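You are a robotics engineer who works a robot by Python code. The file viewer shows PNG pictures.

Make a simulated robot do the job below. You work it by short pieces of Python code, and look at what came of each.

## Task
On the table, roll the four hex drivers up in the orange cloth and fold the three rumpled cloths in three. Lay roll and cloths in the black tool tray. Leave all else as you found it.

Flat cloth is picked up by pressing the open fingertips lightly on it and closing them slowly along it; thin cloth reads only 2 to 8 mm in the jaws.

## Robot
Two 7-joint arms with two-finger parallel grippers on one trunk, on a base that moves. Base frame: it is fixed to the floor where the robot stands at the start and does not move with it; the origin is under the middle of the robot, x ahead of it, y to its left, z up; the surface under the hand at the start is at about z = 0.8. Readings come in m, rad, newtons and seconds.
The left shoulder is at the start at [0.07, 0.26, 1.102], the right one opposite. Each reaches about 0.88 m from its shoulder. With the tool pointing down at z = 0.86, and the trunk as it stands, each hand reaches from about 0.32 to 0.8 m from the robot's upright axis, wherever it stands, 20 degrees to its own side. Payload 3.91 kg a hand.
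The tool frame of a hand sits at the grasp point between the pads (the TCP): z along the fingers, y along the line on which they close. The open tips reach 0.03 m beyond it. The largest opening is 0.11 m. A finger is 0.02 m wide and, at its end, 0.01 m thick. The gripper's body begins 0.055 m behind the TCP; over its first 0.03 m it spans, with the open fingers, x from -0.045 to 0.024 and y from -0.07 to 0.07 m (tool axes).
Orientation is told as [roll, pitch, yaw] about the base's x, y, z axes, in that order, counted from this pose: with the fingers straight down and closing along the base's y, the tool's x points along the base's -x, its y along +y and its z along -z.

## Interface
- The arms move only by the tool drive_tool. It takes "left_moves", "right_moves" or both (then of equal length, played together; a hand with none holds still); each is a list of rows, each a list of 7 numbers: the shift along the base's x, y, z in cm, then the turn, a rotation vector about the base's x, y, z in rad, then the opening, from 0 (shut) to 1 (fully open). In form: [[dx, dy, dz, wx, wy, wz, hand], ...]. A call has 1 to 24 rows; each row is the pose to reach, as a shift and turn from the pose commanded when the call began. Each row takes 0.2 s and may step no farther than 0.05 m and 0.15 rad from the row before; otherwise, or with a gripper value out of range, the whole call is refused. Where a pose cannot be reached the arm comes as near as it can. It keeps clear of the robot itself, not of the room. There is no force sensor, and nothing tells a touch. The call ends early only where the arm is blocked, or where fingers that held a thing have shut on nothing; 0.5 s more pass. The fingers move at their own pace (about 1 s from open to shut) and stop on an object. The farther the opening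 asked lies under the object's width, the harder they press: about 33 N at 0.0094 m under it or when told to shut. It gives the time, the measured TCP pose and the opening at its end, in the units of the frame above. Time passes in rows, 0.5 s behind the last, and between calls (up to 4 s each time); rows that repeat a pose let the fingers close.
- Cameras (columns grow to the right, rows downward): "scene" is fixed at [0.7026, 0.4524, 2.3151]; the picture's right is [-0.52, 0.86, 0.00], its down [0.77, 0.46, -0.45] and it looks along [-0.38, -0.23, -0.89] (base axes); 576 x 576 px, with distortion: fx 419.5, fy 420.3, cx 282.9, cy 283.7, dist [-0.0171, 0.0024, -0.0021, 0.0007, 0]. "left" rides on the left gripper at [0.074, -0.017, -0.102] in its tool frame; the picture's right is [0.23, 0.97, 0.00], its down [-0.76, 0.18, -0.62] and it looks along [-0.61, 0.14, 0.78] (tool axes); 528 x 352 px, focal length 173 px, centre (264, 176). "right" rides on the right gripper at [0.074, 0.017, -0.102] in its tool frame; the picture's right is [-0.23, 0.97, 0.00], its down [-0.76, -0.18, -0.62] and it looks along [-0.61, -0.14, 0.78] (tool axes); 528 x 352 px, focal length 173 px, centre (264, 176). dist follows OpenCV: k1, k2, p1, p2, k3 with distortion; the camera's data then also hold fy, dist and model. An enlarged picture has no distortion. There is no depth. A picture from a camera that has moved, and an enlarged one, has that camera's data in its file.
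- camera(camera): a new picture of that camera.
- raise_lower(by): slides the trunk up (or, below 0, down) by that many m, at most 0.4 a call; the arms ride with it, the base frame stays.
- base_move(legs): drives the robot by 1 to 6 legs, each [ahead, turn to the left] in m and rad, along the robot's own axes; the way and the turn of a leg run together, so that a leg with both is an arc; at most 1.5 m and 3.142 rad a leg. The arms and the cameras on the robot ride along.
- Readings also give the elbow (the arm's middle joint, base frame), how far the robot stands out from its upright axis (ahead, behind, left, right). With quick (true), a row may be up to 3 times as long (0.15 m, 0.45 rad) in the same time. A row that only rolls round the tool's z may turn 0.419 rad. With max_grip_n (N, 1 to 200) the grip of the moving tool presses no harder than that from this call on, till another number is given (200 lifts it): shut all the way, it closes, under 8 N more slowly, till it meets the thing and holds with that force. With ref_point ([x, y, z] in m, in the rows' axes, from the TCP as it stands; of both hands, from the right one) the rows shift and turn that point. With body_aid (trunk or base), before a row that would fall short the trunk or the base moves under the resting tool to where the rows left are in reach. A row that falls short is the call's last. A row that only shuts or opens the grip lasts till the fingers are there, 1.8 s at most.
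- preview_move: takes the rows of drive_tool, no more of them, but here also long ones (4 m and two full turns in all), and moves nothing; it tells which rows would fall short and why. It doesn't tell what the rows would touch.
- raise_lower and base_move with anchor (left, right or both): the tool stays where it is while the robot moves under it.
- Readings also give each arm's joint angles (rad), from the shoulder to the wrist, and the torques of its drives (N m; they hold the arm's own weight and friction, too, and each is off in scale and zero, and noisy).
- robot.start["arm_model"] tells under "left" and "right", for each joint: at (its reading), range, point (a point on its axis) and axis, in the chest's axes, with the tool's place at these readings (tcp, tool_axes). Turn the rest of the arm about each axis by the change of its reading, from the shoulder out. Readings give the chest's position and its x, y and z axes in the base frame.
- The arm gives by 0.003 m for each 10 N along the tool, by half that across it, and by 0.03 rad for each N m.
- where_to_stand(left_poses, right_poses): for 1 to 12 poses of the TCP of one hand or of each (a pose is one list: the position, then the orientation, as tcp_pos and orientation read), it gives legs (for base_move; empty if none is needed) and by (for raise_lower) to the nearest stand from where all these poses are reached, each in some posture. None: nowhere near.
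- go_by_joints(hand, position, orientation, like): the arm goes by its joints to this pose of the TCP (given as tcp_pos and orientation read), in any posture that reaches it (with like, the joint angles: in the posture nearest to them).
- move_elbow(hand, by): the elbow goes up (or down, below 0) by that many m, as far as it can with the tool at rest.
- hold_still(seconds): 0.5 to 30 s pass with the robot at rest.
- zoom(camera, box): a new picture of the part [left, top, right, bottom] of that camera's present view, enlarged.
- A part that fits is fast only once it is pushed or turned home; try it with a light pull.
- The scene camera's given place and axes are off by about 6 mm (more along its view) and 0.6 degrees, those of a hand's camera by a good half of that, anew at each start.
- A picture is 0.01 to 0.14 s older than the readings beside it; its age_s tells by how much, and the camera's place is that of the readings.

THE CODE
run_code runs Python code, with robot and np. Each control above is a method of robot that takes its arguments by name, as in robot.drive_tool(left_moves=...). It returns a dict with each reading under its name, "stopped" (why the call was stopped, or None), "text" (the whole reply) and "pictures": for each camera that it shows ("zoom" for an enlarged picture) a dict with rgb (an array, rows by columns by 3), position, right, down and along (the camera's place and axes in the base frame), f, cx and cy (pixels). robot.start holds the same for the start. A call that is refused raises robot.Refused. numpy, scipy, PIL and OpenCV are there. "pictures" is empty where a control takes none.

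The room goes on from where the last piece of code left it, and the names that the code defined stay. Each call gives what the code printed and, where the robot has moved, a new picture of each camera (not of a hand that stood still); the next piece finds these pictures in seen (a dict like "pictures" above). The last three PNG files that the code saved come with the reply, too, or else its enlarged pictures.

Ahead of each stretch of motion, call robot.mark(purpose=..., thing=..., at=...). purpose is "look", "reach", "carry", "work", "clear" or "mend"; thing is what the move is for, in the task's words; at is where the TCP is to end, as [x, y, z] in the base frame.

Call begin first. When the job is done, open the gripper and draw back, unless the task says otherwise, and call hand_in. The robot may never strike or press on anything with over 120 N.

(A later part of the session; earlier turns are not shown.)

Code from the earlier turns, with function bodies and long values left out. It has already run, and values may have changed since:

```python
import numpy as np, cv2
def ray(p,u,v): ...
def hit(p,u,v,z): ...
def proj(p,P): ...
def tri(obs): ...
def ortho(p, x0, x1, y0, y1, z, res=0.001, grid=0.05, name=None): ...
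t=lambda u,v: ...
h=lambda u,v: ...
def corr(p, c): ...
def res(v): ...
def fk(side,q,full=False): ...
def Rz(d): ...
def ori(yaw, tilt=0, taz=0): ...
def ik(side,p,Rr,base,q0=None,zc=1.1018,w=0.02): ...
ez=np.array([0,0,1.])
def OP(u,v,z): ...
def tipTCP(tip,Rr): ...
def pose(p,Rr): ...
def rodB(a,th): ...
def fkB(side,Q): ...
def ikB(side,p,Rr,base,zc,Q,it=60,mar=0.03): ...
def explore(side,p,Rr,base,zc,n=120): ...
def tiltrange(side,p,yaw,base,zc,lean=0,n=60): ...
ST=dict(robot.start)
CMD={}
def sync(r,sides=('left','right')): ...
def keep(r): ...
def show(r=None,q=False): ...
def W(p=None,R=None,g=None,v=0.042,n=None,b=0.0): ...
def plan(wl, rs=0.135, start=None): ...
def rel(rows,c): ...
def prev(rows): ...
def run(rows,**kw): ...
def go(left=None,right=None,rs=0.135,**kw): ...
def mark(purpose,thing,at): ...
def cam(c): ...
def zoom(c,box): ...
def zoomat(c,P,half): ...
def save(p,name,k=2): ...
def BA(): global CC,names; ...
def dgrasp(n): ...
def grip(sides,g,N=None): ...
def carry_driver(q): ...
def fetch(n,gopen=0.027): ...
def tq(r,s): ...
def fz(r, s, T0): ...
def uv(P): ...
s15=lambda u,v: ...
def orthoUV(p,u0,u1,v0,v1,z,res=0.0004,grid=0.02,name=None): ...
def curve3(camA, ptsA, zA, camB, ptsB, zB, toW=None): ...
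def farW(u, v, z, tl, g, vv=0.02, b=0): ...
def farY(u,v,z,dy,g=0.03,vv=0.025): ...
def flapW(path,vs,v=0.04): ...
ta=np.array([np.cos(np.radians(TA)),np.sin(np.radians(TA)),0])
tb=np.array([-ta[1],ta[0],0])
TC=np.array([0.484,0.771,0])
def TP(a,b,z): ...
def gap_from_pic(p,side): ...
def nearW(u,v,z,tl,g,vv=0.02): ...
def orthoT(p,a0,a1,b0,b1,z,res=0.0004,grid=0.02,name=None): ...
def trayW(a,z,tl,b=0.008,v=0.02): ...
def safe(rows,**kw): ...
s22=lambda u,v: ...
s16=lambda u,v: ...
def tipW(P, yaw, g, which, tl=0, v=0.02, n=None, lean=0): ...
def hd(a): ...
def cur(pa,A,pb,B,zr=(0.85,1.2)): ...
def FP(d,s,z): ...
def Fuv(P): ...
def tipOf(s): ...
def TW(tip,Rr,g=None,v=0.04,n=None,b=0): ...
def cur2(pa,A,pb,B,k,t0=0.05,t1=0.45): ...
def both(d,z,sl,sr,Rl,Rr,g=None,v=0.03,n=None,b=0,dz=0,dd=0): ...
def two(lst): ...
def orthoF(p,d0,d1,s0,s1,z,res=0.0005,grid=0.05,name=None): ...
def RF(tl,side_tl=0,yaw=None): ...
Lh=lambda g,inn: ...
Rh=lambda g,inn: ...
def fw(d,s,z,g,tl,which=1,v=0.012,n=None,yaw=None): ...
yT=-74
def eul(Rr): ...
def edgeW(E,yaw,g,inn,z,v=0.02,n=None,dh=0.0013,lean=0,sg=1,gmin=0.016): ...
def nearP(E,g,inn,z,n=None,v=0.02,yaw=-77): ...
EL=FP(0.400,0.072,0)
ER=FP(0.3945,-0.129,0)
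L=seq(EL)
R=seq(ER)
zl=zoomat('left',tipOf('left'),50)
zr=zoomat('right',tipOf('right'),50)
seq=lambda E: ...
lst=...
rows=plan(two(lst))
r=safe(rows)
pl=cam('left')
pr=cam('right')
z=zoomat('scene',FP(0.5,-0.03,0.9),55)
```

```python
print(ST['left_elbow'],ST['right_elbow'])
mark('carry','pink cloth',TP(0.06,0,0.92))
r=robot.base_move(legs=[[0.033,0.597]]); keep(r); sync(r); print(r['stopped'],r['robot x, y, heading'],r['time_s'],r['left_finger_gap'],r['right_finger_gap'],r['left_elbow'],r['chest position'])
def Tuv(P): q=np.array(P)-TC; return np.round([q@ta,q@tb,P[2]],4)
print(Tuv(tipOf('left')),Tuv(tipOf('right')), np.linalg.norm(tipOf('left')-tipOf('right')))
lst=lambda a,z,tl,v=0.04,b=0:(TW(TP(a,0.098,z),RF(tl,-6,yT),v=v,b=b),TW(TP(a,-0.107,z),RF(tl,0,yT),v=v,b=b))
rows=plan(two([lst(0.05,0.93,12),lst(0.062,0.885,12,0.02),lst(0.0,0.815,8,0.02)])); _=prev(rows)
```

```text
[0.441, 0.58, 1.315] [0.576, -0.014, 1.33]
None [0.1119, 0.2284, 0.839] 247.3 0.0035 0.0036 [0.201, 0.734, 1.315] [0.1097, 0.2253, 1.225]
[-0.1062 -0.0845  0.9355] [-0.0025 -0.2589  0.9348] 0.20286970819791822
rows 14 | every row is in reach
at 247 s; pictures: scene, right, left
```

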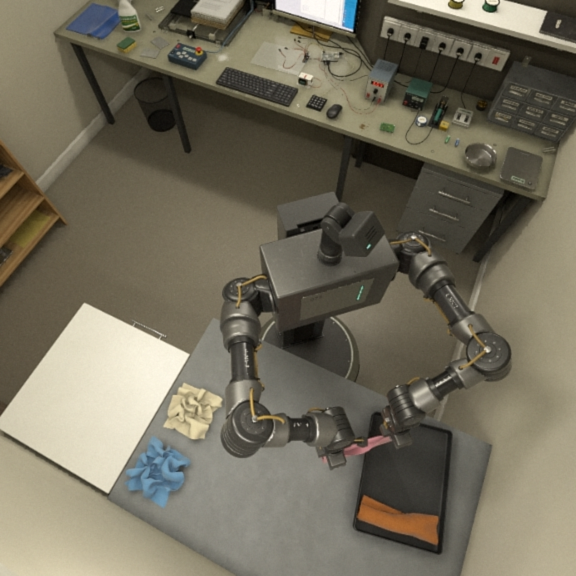

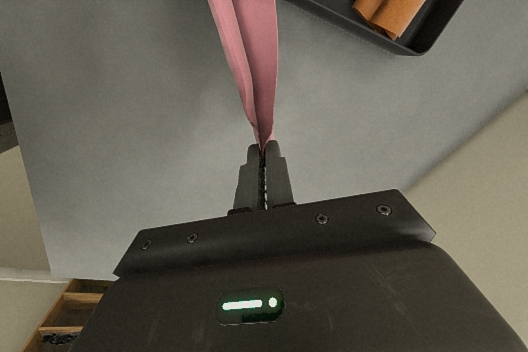

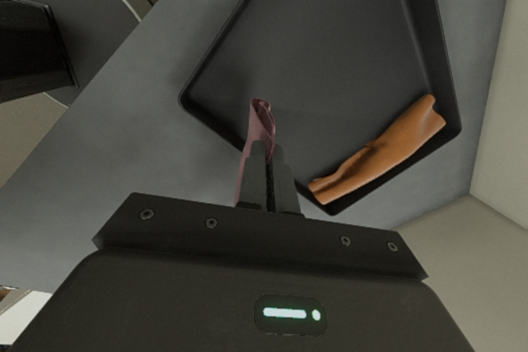

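```python
def tr2(a,z,tl,v=0.04,b=0,g=None,n=None,bl=0.094,br=-0.109): return (TW(TP(a,bl,z),RF(tl,-5,yT),g,v=v,b=b,n=n),TW(TP(a,br,z),RF(tl,0,yT),g,v=v,b=b,n=n))
rows=plan(two([tr2(0.05,0.932,12,0.035,0.004),tr2(0.062,0.898,12,0.018)]))
mark('carry','pink cloth',TP(0.062,0.094,0.93))
r=safe(rows); print(r['left_finger_gap'],r['right_finger_gap'],r['left_elbow'])
zl=zoomat('left',tipOf('left')-0.06*ez,70); zr=zoomat('right',tipOf('right')-0.03*ez,90); save(zl,'l.png',1.6); save(zr,'r.png',1.6)
z=zoomat('scene',TP(0,0,0.83),70); _=orthoT(z,-0.22,0.22,-0.17,0.2,0.82,0.0005,name='o2.png')
```

```text
rows 10 | every row is in reach
0.0035 0.0036 [0.267, 0.679, 1.21]
at 250 s; pictures: scene, right, left, l.png, r.png, o2.png
```

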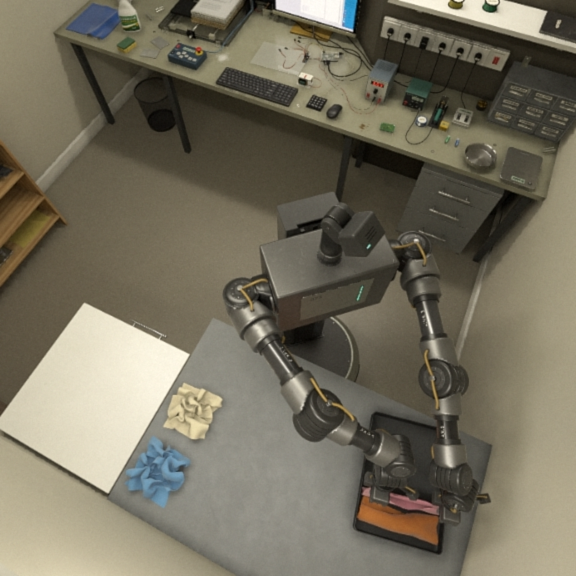

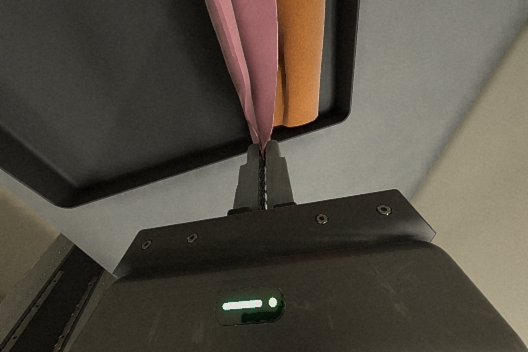

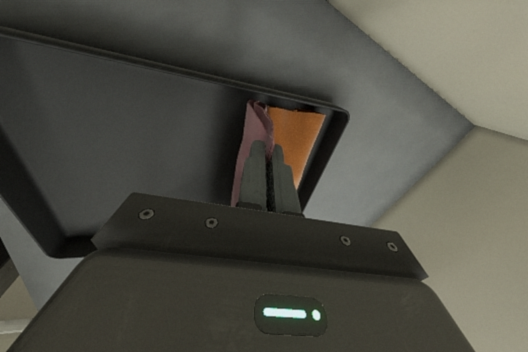

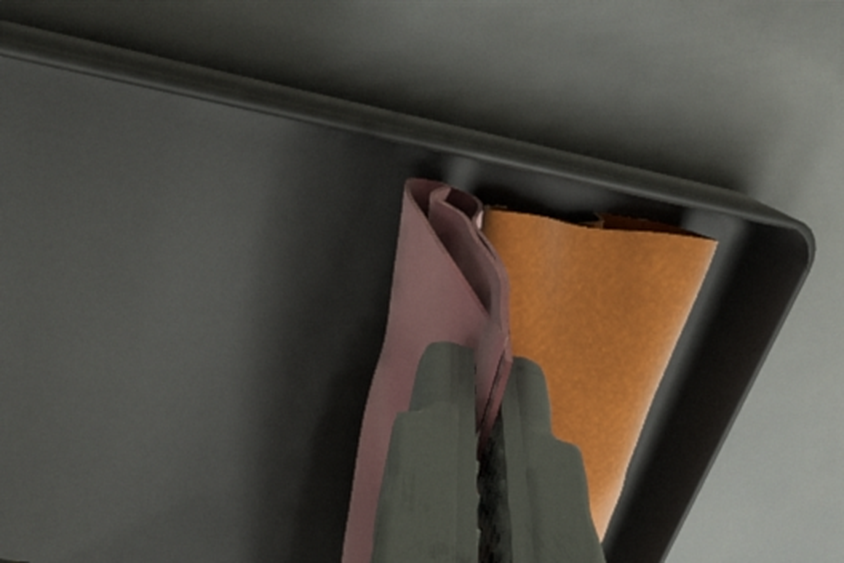

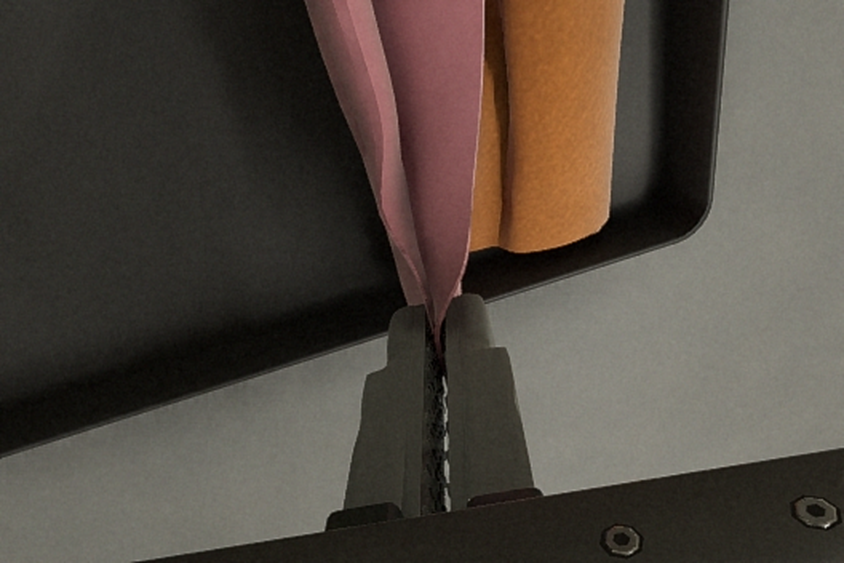

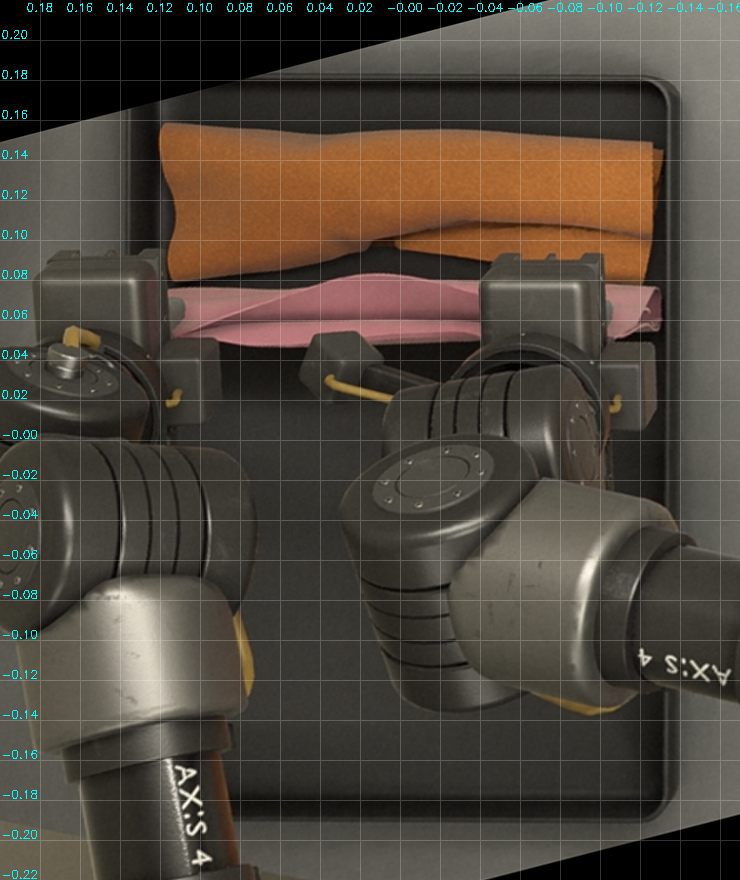

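```python
kw=dict(bl=0.0965,br=-0.107)
def tw(a,b,z,g,tl,ln=0,v=0.012,n=None,which=1): return tipW(TP(a,b,z),yT,g,which,tl,v,n,ln)
lst=[tr2(0.059,0.875,12,0.014,b=0.002,**kw),tr2(0.030,0.845,10,0.015,**kw),tr2(0.0,0.813,6,0.015,**kw),
     (tw(0.0,0.0965,0.8125,0.014,2,-3,n=1),tw(0.0,-0.107,0.8125,0.014,2,n=1)),
     (tw(-0.002,0.0965,0.812,0.04,-3,-2,n=2),tw(-0.002,-0.107,0.812,0.04,-3,n=2))]
rows=plan(two(lst)); mark('carry','pink cloth',lst[2][0]['p'])
r=safe(rows); print(r['left_finger_gap'],r['right_finger_gap'],r['left_elbow'])
zl=zoomat('left',tipOf('left'),70); zr=zoomat('right',tipOf('right'),70); save(zl,'l.png',1.6); save(zr,'r.png',1.6)
z=zoomat('scene',TP(0,0,0.83),70); _=orthoT(z,-0.22,0.22,-0.17,0.2,0.81,0.0005,name='o2.png')
```

```text
rows 11 | every row is in reach
0.0396 0.0401 [0.261, 0.679, 1.158]
at 253 s; pictures: scene, right, left, l.png, r.png, o2.png
```

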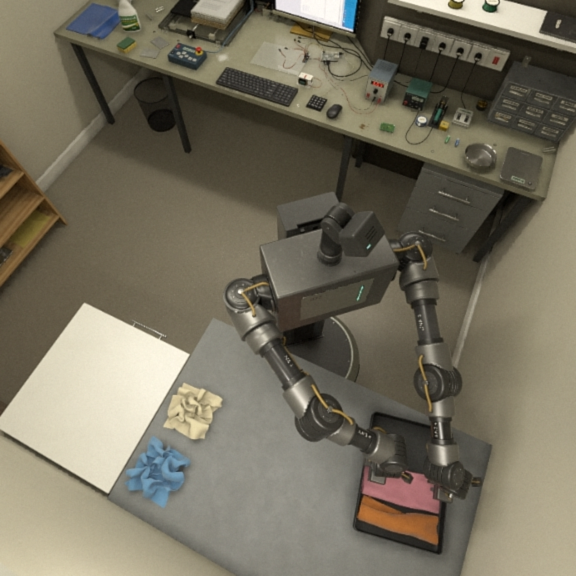

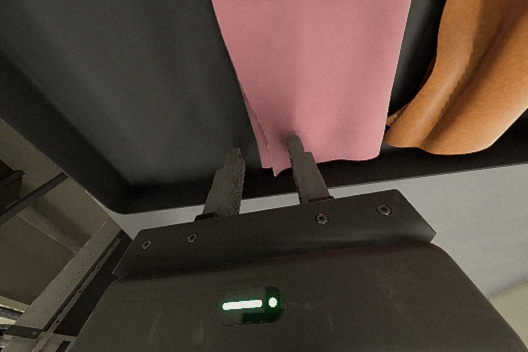

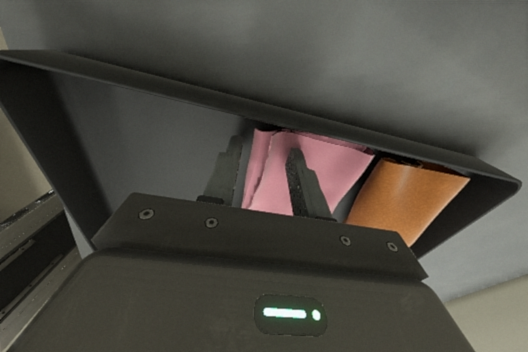

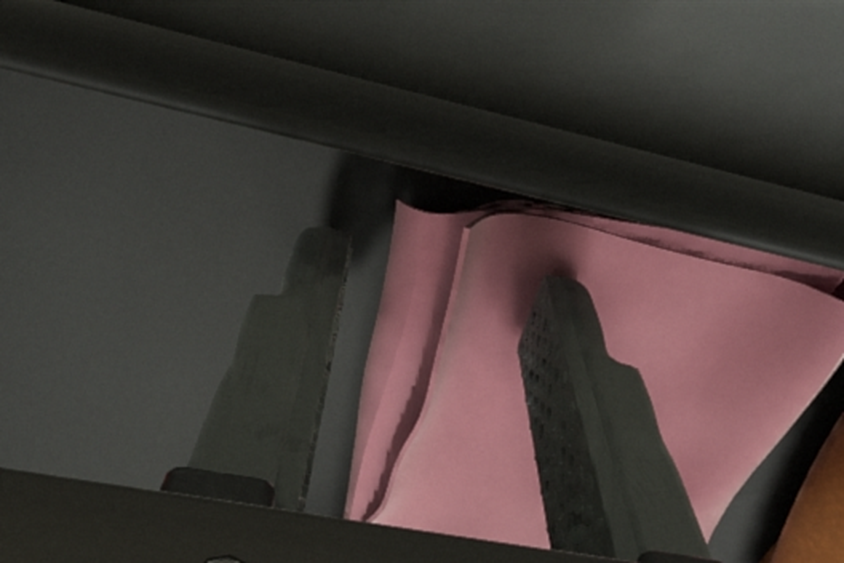

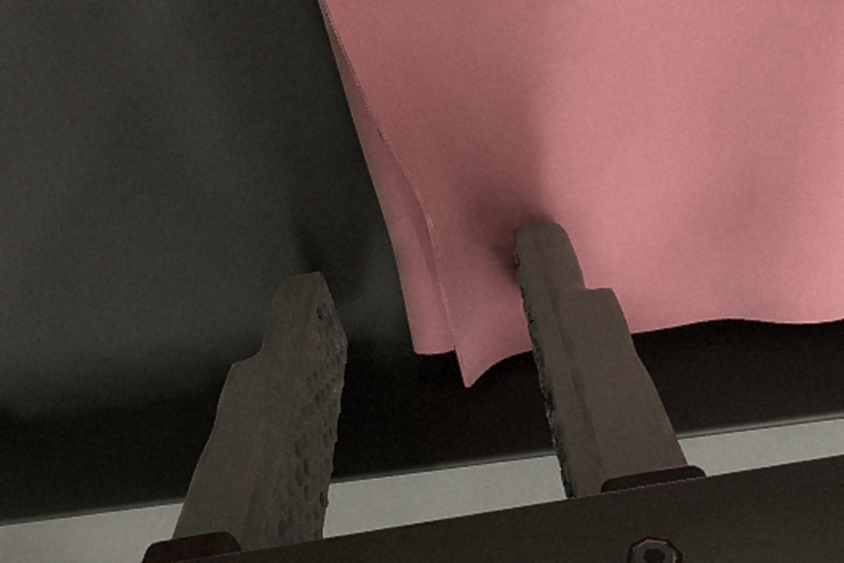

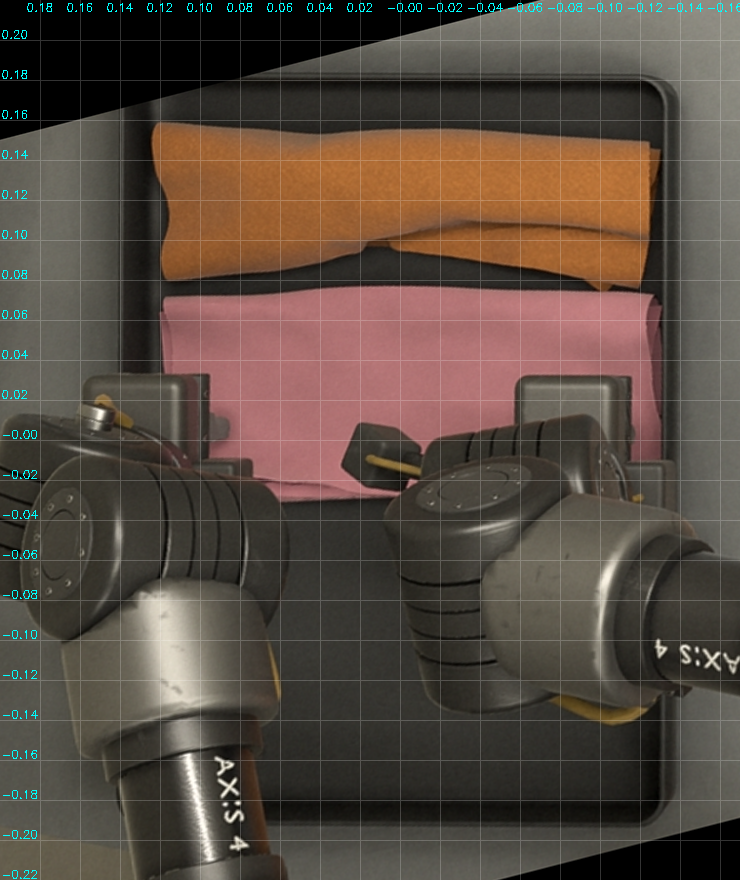

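```python
zc=zoomat('scene',[0.665,0.05,0.82],40); _=ortho(zc,0.54,0.79,-0.075,0.175,0.812,res=0.00025,name='o1.png')
zb=zoomat('scene',[0.88,0.07,0.82],42); _=ortho(zb,0.76,1.01,-0.06,0.19,0.812,res=0.00025,name='o2.png')
print(zc['rgb'].shape)
```

```text
(576, 576, 3)
at 253 s; pictures: o1.png, o2.png
```

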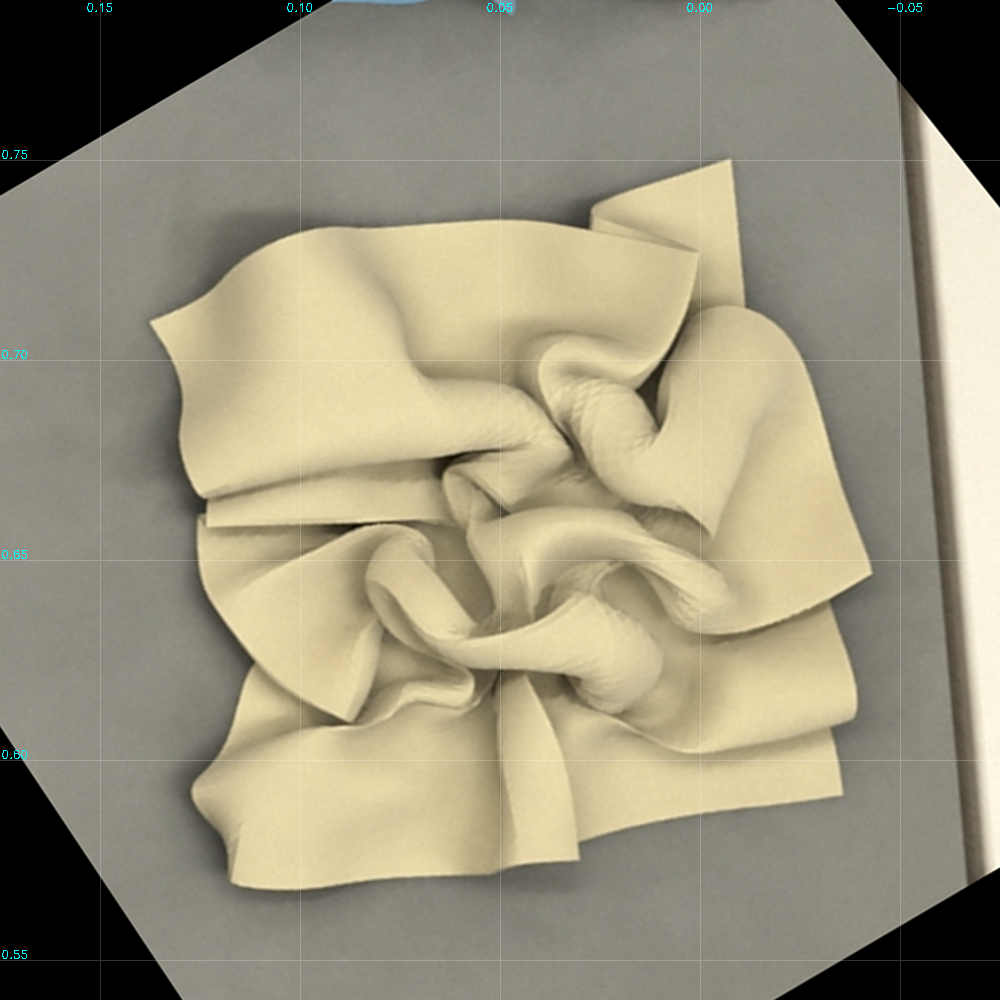

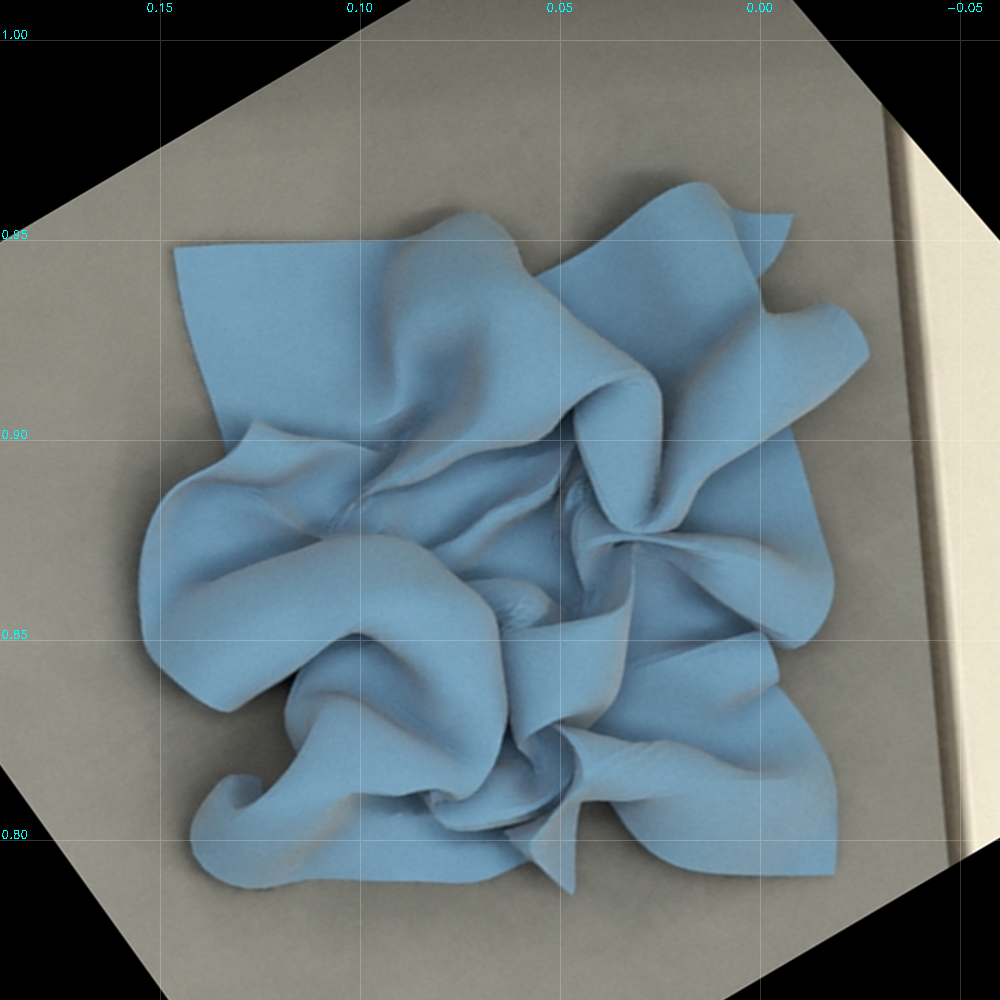

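```python
def loc(d,s,z):
    x,y,hh=ST['robot x, y, heading']; c,sn=np.cos(hh),np.sin(hh); return np.array([x+d*c-s*sn,y+d*sn+s*c,z])
hb=np.degrees(ST['robot x, y, heading'][2])
L=[tw(-0.016,0.0965,0.8135,0.04,-3,-2,v=0.008),tw(-0.03,0.093,0.87,0.04,0,0,v=0.03),TW(loc(0.45,-0.07,0.905),RF(2,0,hb-86),0.04,v=0.045)]
R=[tw(-0.016,-0.107,0.8135,0.04,-3,v=0.008),tw(-0.03,-0.11,0.87,0.04,0,v=0.03),TW(loc(0.47,-0.27,0.905),RF(2,0,hb-83),0.04,v=0.045)]
L[1]['b']=R[1]['b']=0.006
rows=plan({'left':L,'right':R}); mark('clear','pink cloth',L[-1]['p'])
r=safe(rows)
mark('reach','cream cloth',[0.56,0.158,0.935])
r=robot.base_move(legs=[[0.0,-np.radians(hb)]]); keep(r); sync(r); print(r['stopped'],r['robot x, y, heading'],r['time_s'],r['chest position'])
print(tipOf('left'),tipOf('right'))
zl=zoomat('left',[0.575,0.11,0.81],45); zr=zoomat('right',[0.59,0.03,0.81],80); save(zl,'l.png',1.6); save(zr,'r.png',1.6)
z=zoomat('scene',TP(0,0,0.83),70); _=orthoT(z,-0.22,0.22,-0.17,0.2,0.81,0.0005,name='o2.png')
```

```text
rows 12 | every row is in reach
None [0.1079, 0.227, 0.0] 259.1 [0.1089, 0.2245, 1.2234]
[0.565  0.1558 0.9058] [ 0.5853 -0.0404  0.9048]
at 259 s; pictures: scene, right, left, l.png, r.png, o2.png
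```

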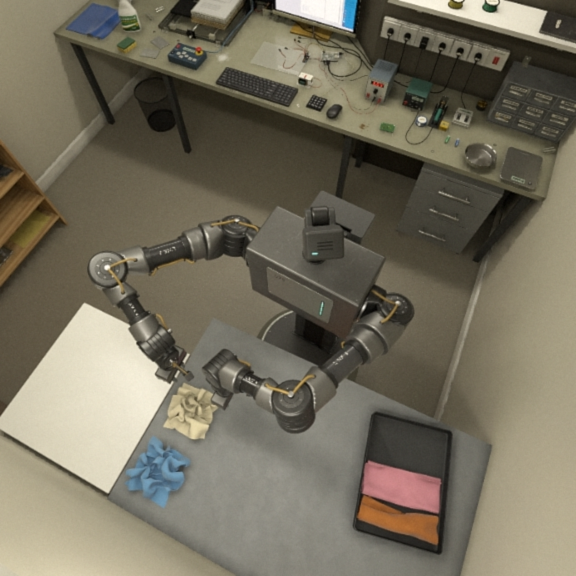

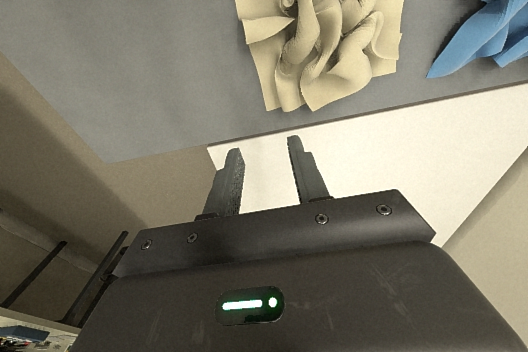

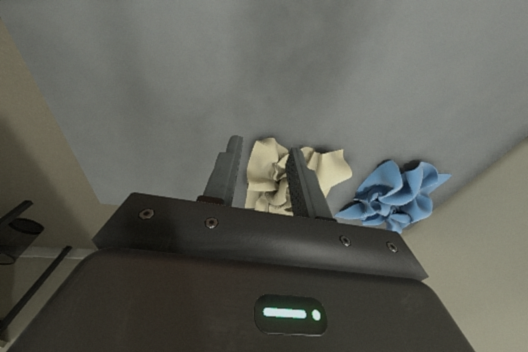

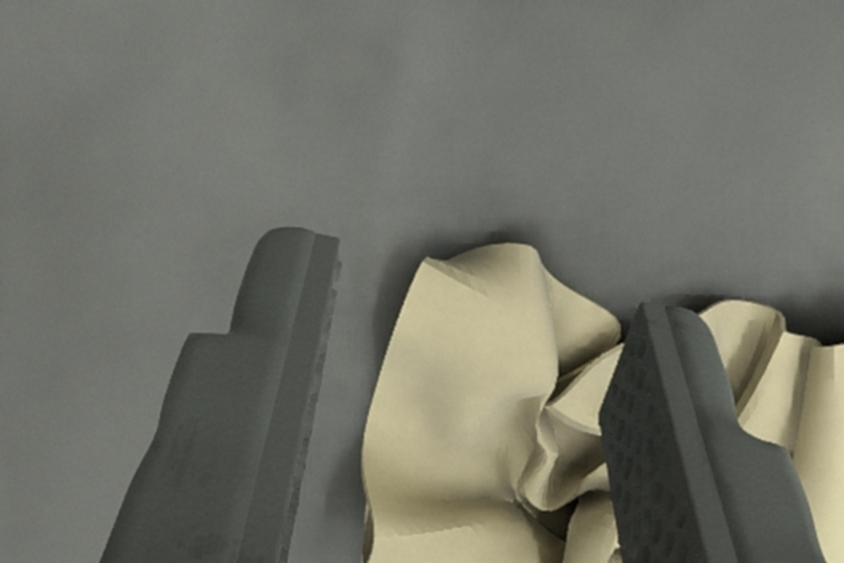

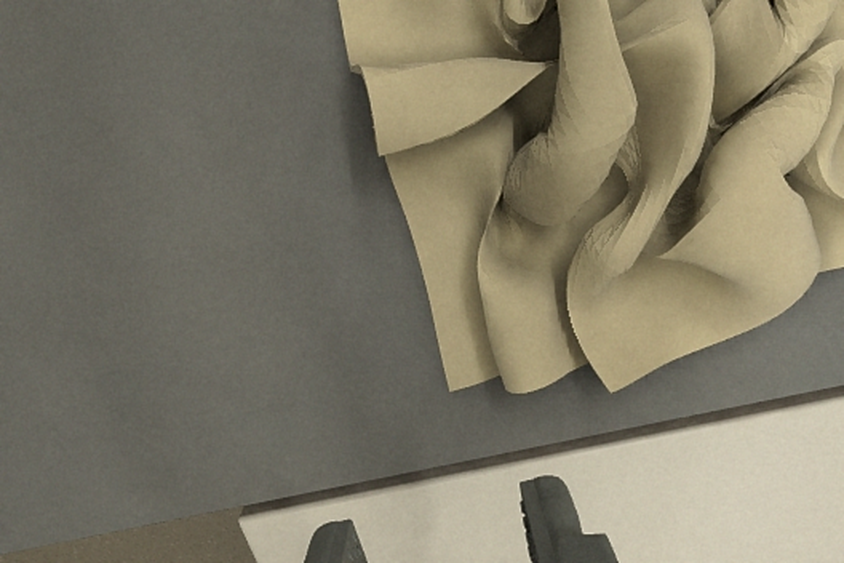

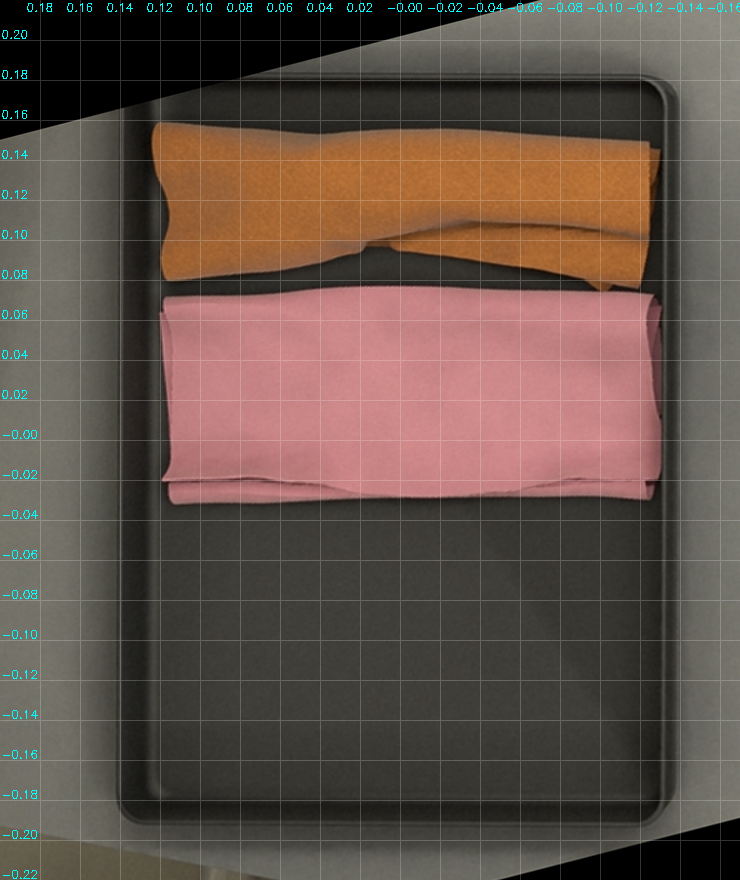

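```python
zl=zoomat('left',[0.58,0.115,0.81],18); save(zl,'l.png',2)
zs=zoomat('scene',[0.59,0.10,0.81],18); save(zs,'z.png',1.5)
zr=zoomat('right',[0.58,0.10,0.81],40); save(zr,'r.png',2)
```

```text
at 259 s; pictures: l.png, z.png, r.png
```

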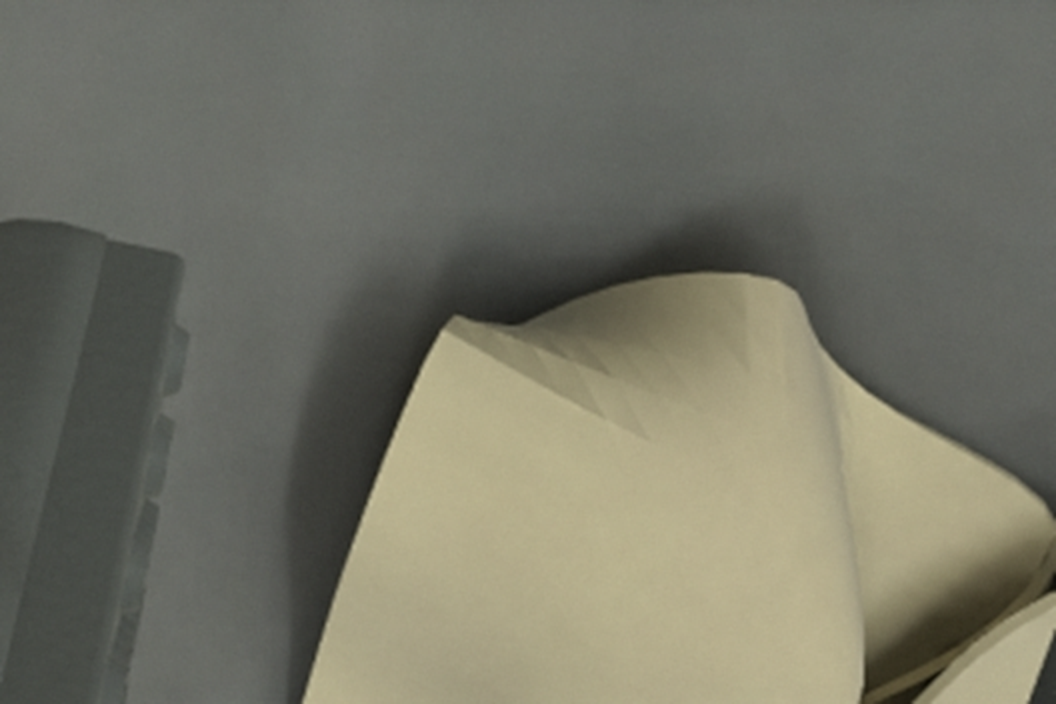

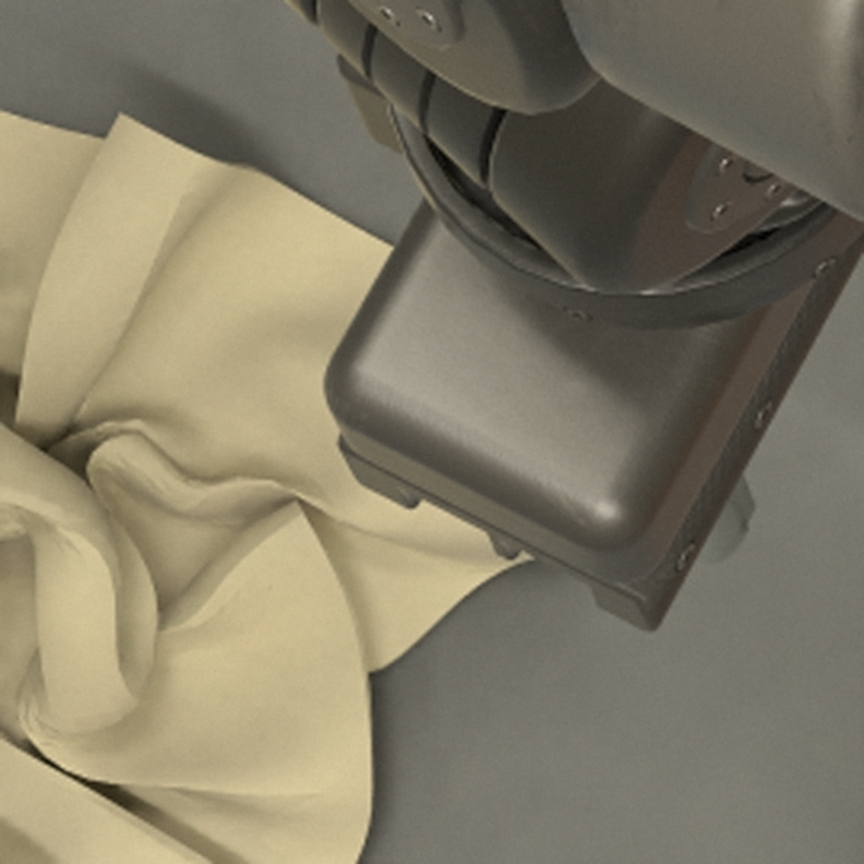

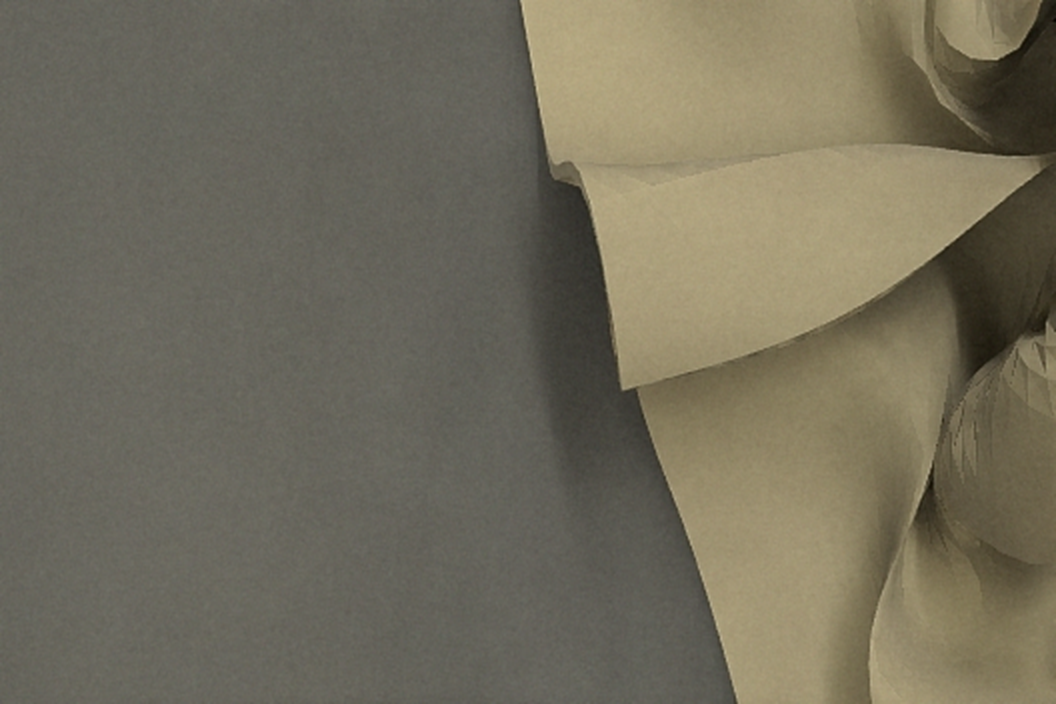

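```python
zr=zoomat('right',[0.60,-0.015,0.80],40); _=ortho(zr,0.55,0.67,-0.07,0.05,0.801,res=0.00015,grid=0.01,name='o1.png')
_=ortho(zc,0.55,0.67,-0.07,0.05,0.801,res=0.00015,grid=0.01,name='o2.png'); print(zr['position'])
```

```text
[0.5869 0.0357 1.0393]
at 259 s; pictures: o1.png, o2.png
```

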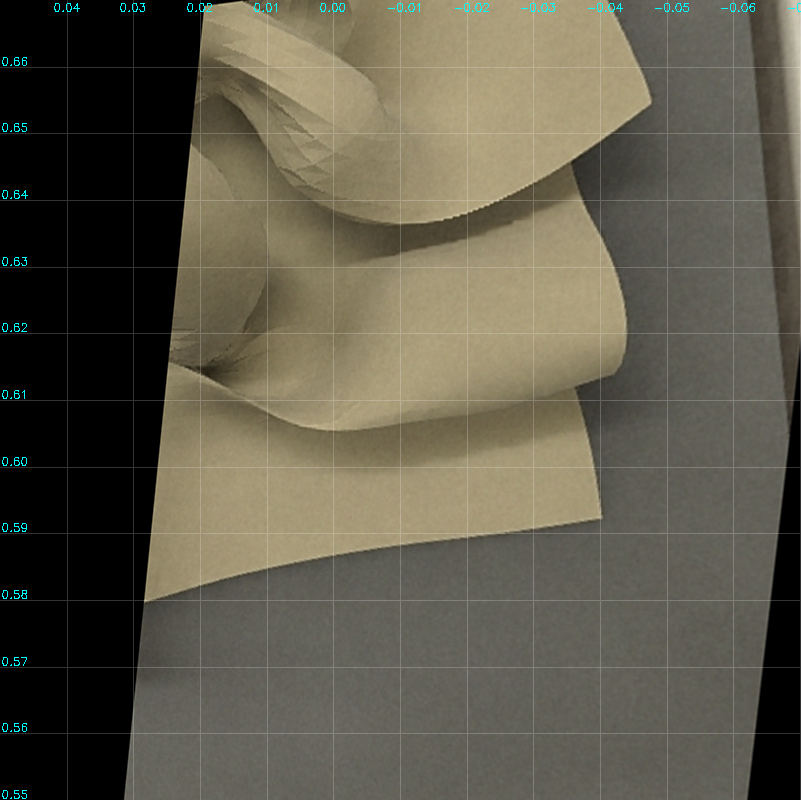

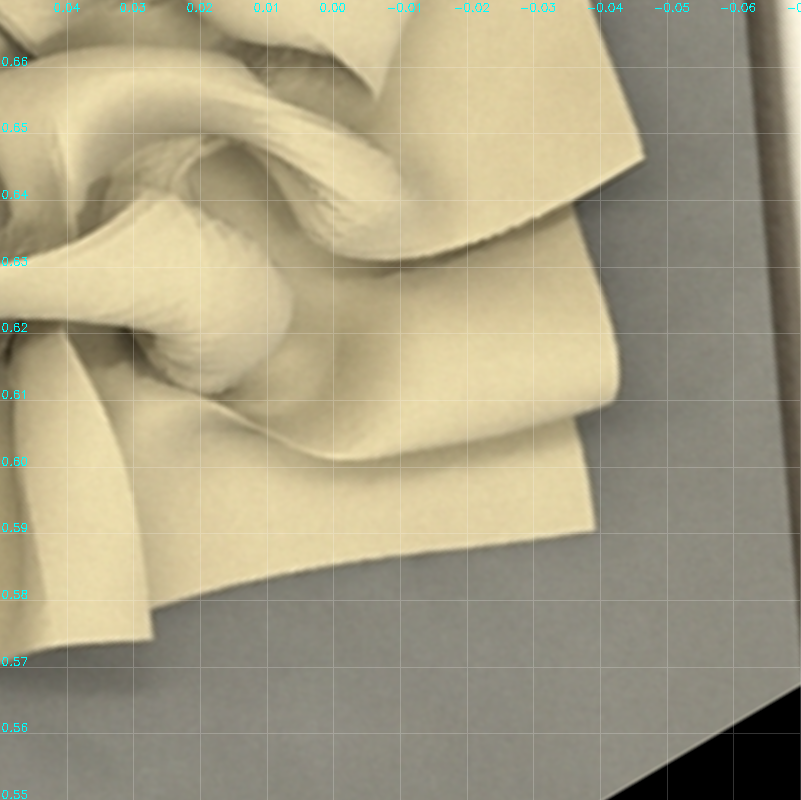

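```python
yr=-82; c=hd(yr+90); P0=np.array([0.5955,-0.026,0.8003])
R=[tipW(P0+[-0.002,0,0.02],yr,0.038,1,0,v=0.04),tipW(P0+[0,0,0.004],yr,0.038,1,0,v=0.01),tipW(P0,yr,0.038,1,0,n=2),tipW(P0-0.042*c+[0,-0.004,0],yr,0.038,1,0,v=0.009)]
rows=plan({'right':R}); mark('work','cream cloth',R[-1]['p'])
r=safe(rows); print(r['right_tcp_pos'],CMD['right'][0])
pr=cam('right'); save(pr,'r.png',2); zr=zoomat('right',tipOf('right')+[0.01,0.02,0],80); _=ortho(zr,0.52,0.66,-0.07,0.07,0.801,res=0.00018,grid=0.01,name='o1.png')
```

```text
rows 12 | every row is in reach
[0.5365, -0.0377, 0.8315] [ 0.5351 -0.0385  0.8303]
at 262 s; pictures: scene, right, r.png, o1.png
```

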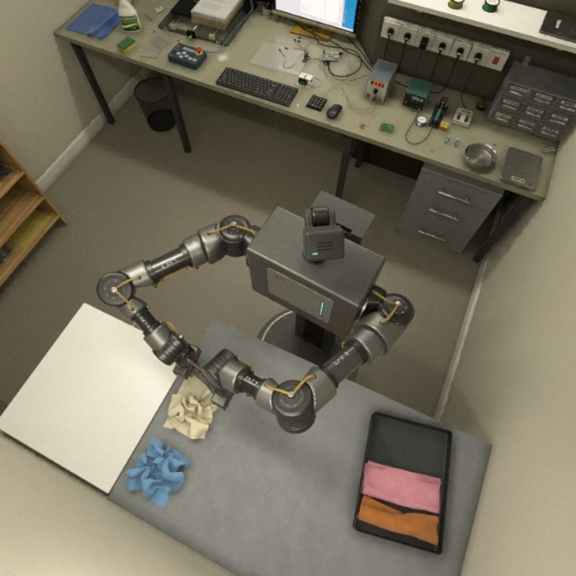

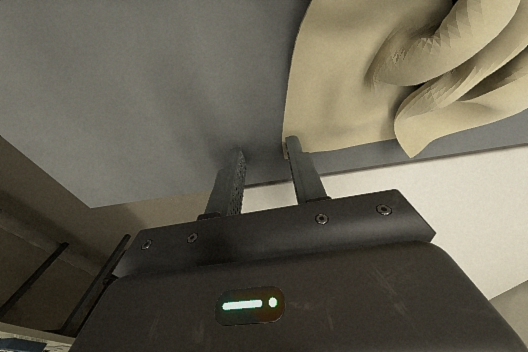

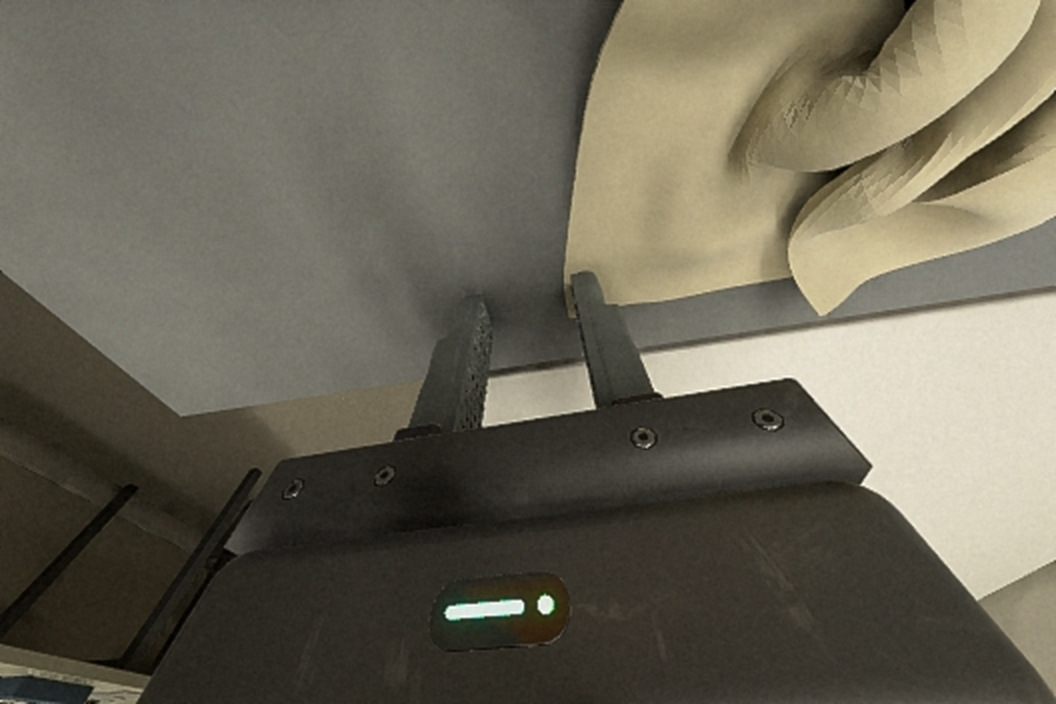

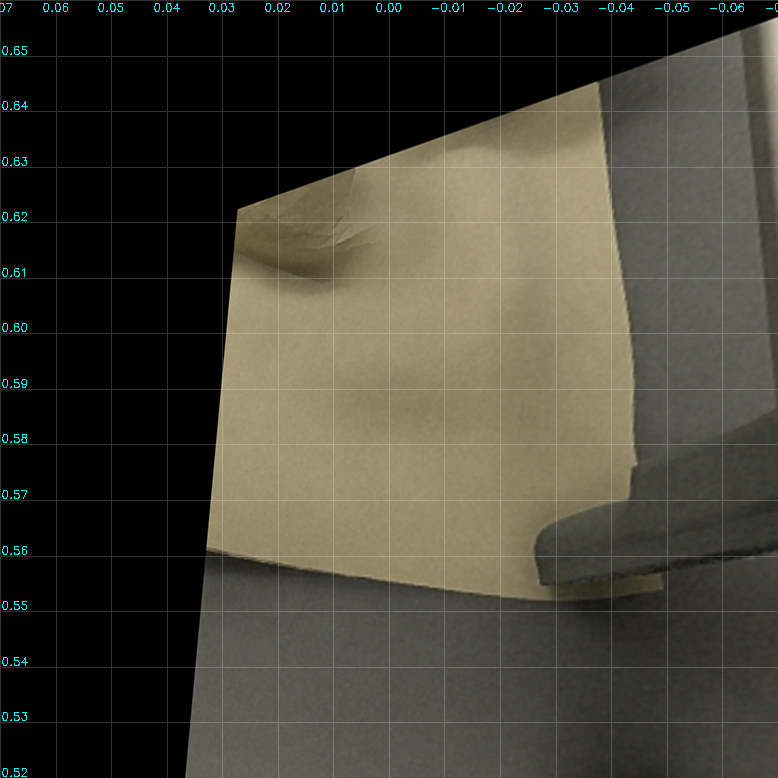

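```python
def pinchSeq(E,yaw,sg,g0=0.038,inn=0.034,z=0.8003,dh=0.0013,gmin=0.016):
    w=lambda g,i,zz,n=1: edgeW(E,yaw,g,i,zz,n=n,dh=dh,sg=sg,gmin=gmin)
    gs=np.arange(g0-0.0045,0.016,-0.0045)
    return [w(g0,inn,z+0.004),w(g0,inn,z,2)]+[w(g,inn,z) for g in gs]+[w(0.013,inn-0.002,z),w(0.008,inn-0.004,z),w(0.0,inn-0.007,z),w(0.0,inn-0.007,z,2)]
ER=np.array([0.552,-0.033,0]); yr=-90
R=[edgeW(ER,yr,0.038,0.005,0.807,n=1,sg=-1),edgeW(ER,yr,0.038,0.030,0.809,n=2,sg=-1)]+pinchSeq(ER,yr,-1)
rows=plan({'right':R}); mark('reach','cream cloth',R[-1]['p'])
r=safe(rows); print(r['right_finger_gap'])
zr=zoomat('right',tipOf('right'),45); save(zr,'r0.png',1.4)
assert 0.0012<r['right_finger_gap']<0.006
R=[TW([0.575,-0.04,0.83],RF(2,0,-89),v=0.016,b=0.003),TW([0.56,-0.075,0.875],RF(2,0,-88),v=0.022,b=0.004),TW([0.55,-0.115,0.89],RF(2,0,-88),v=0.02)]
rows=plan({'right':R}); mark('work','cream cloth',R[-1]['p'])
r=safe(rows); print(r['right_finger_gap'])
zl=zoomat('left',[0.575,0.07,0.81],45); save(zl,'l.png',1.6); pr=cam('right'); save(pr,'r.png',2)
```

```text
rows 16 | every row is in reach
0.0026
rows 8 | every row is in reach
0.0026
at 268 s; pictures: scene, right, r0.png, l.png, r.png
```

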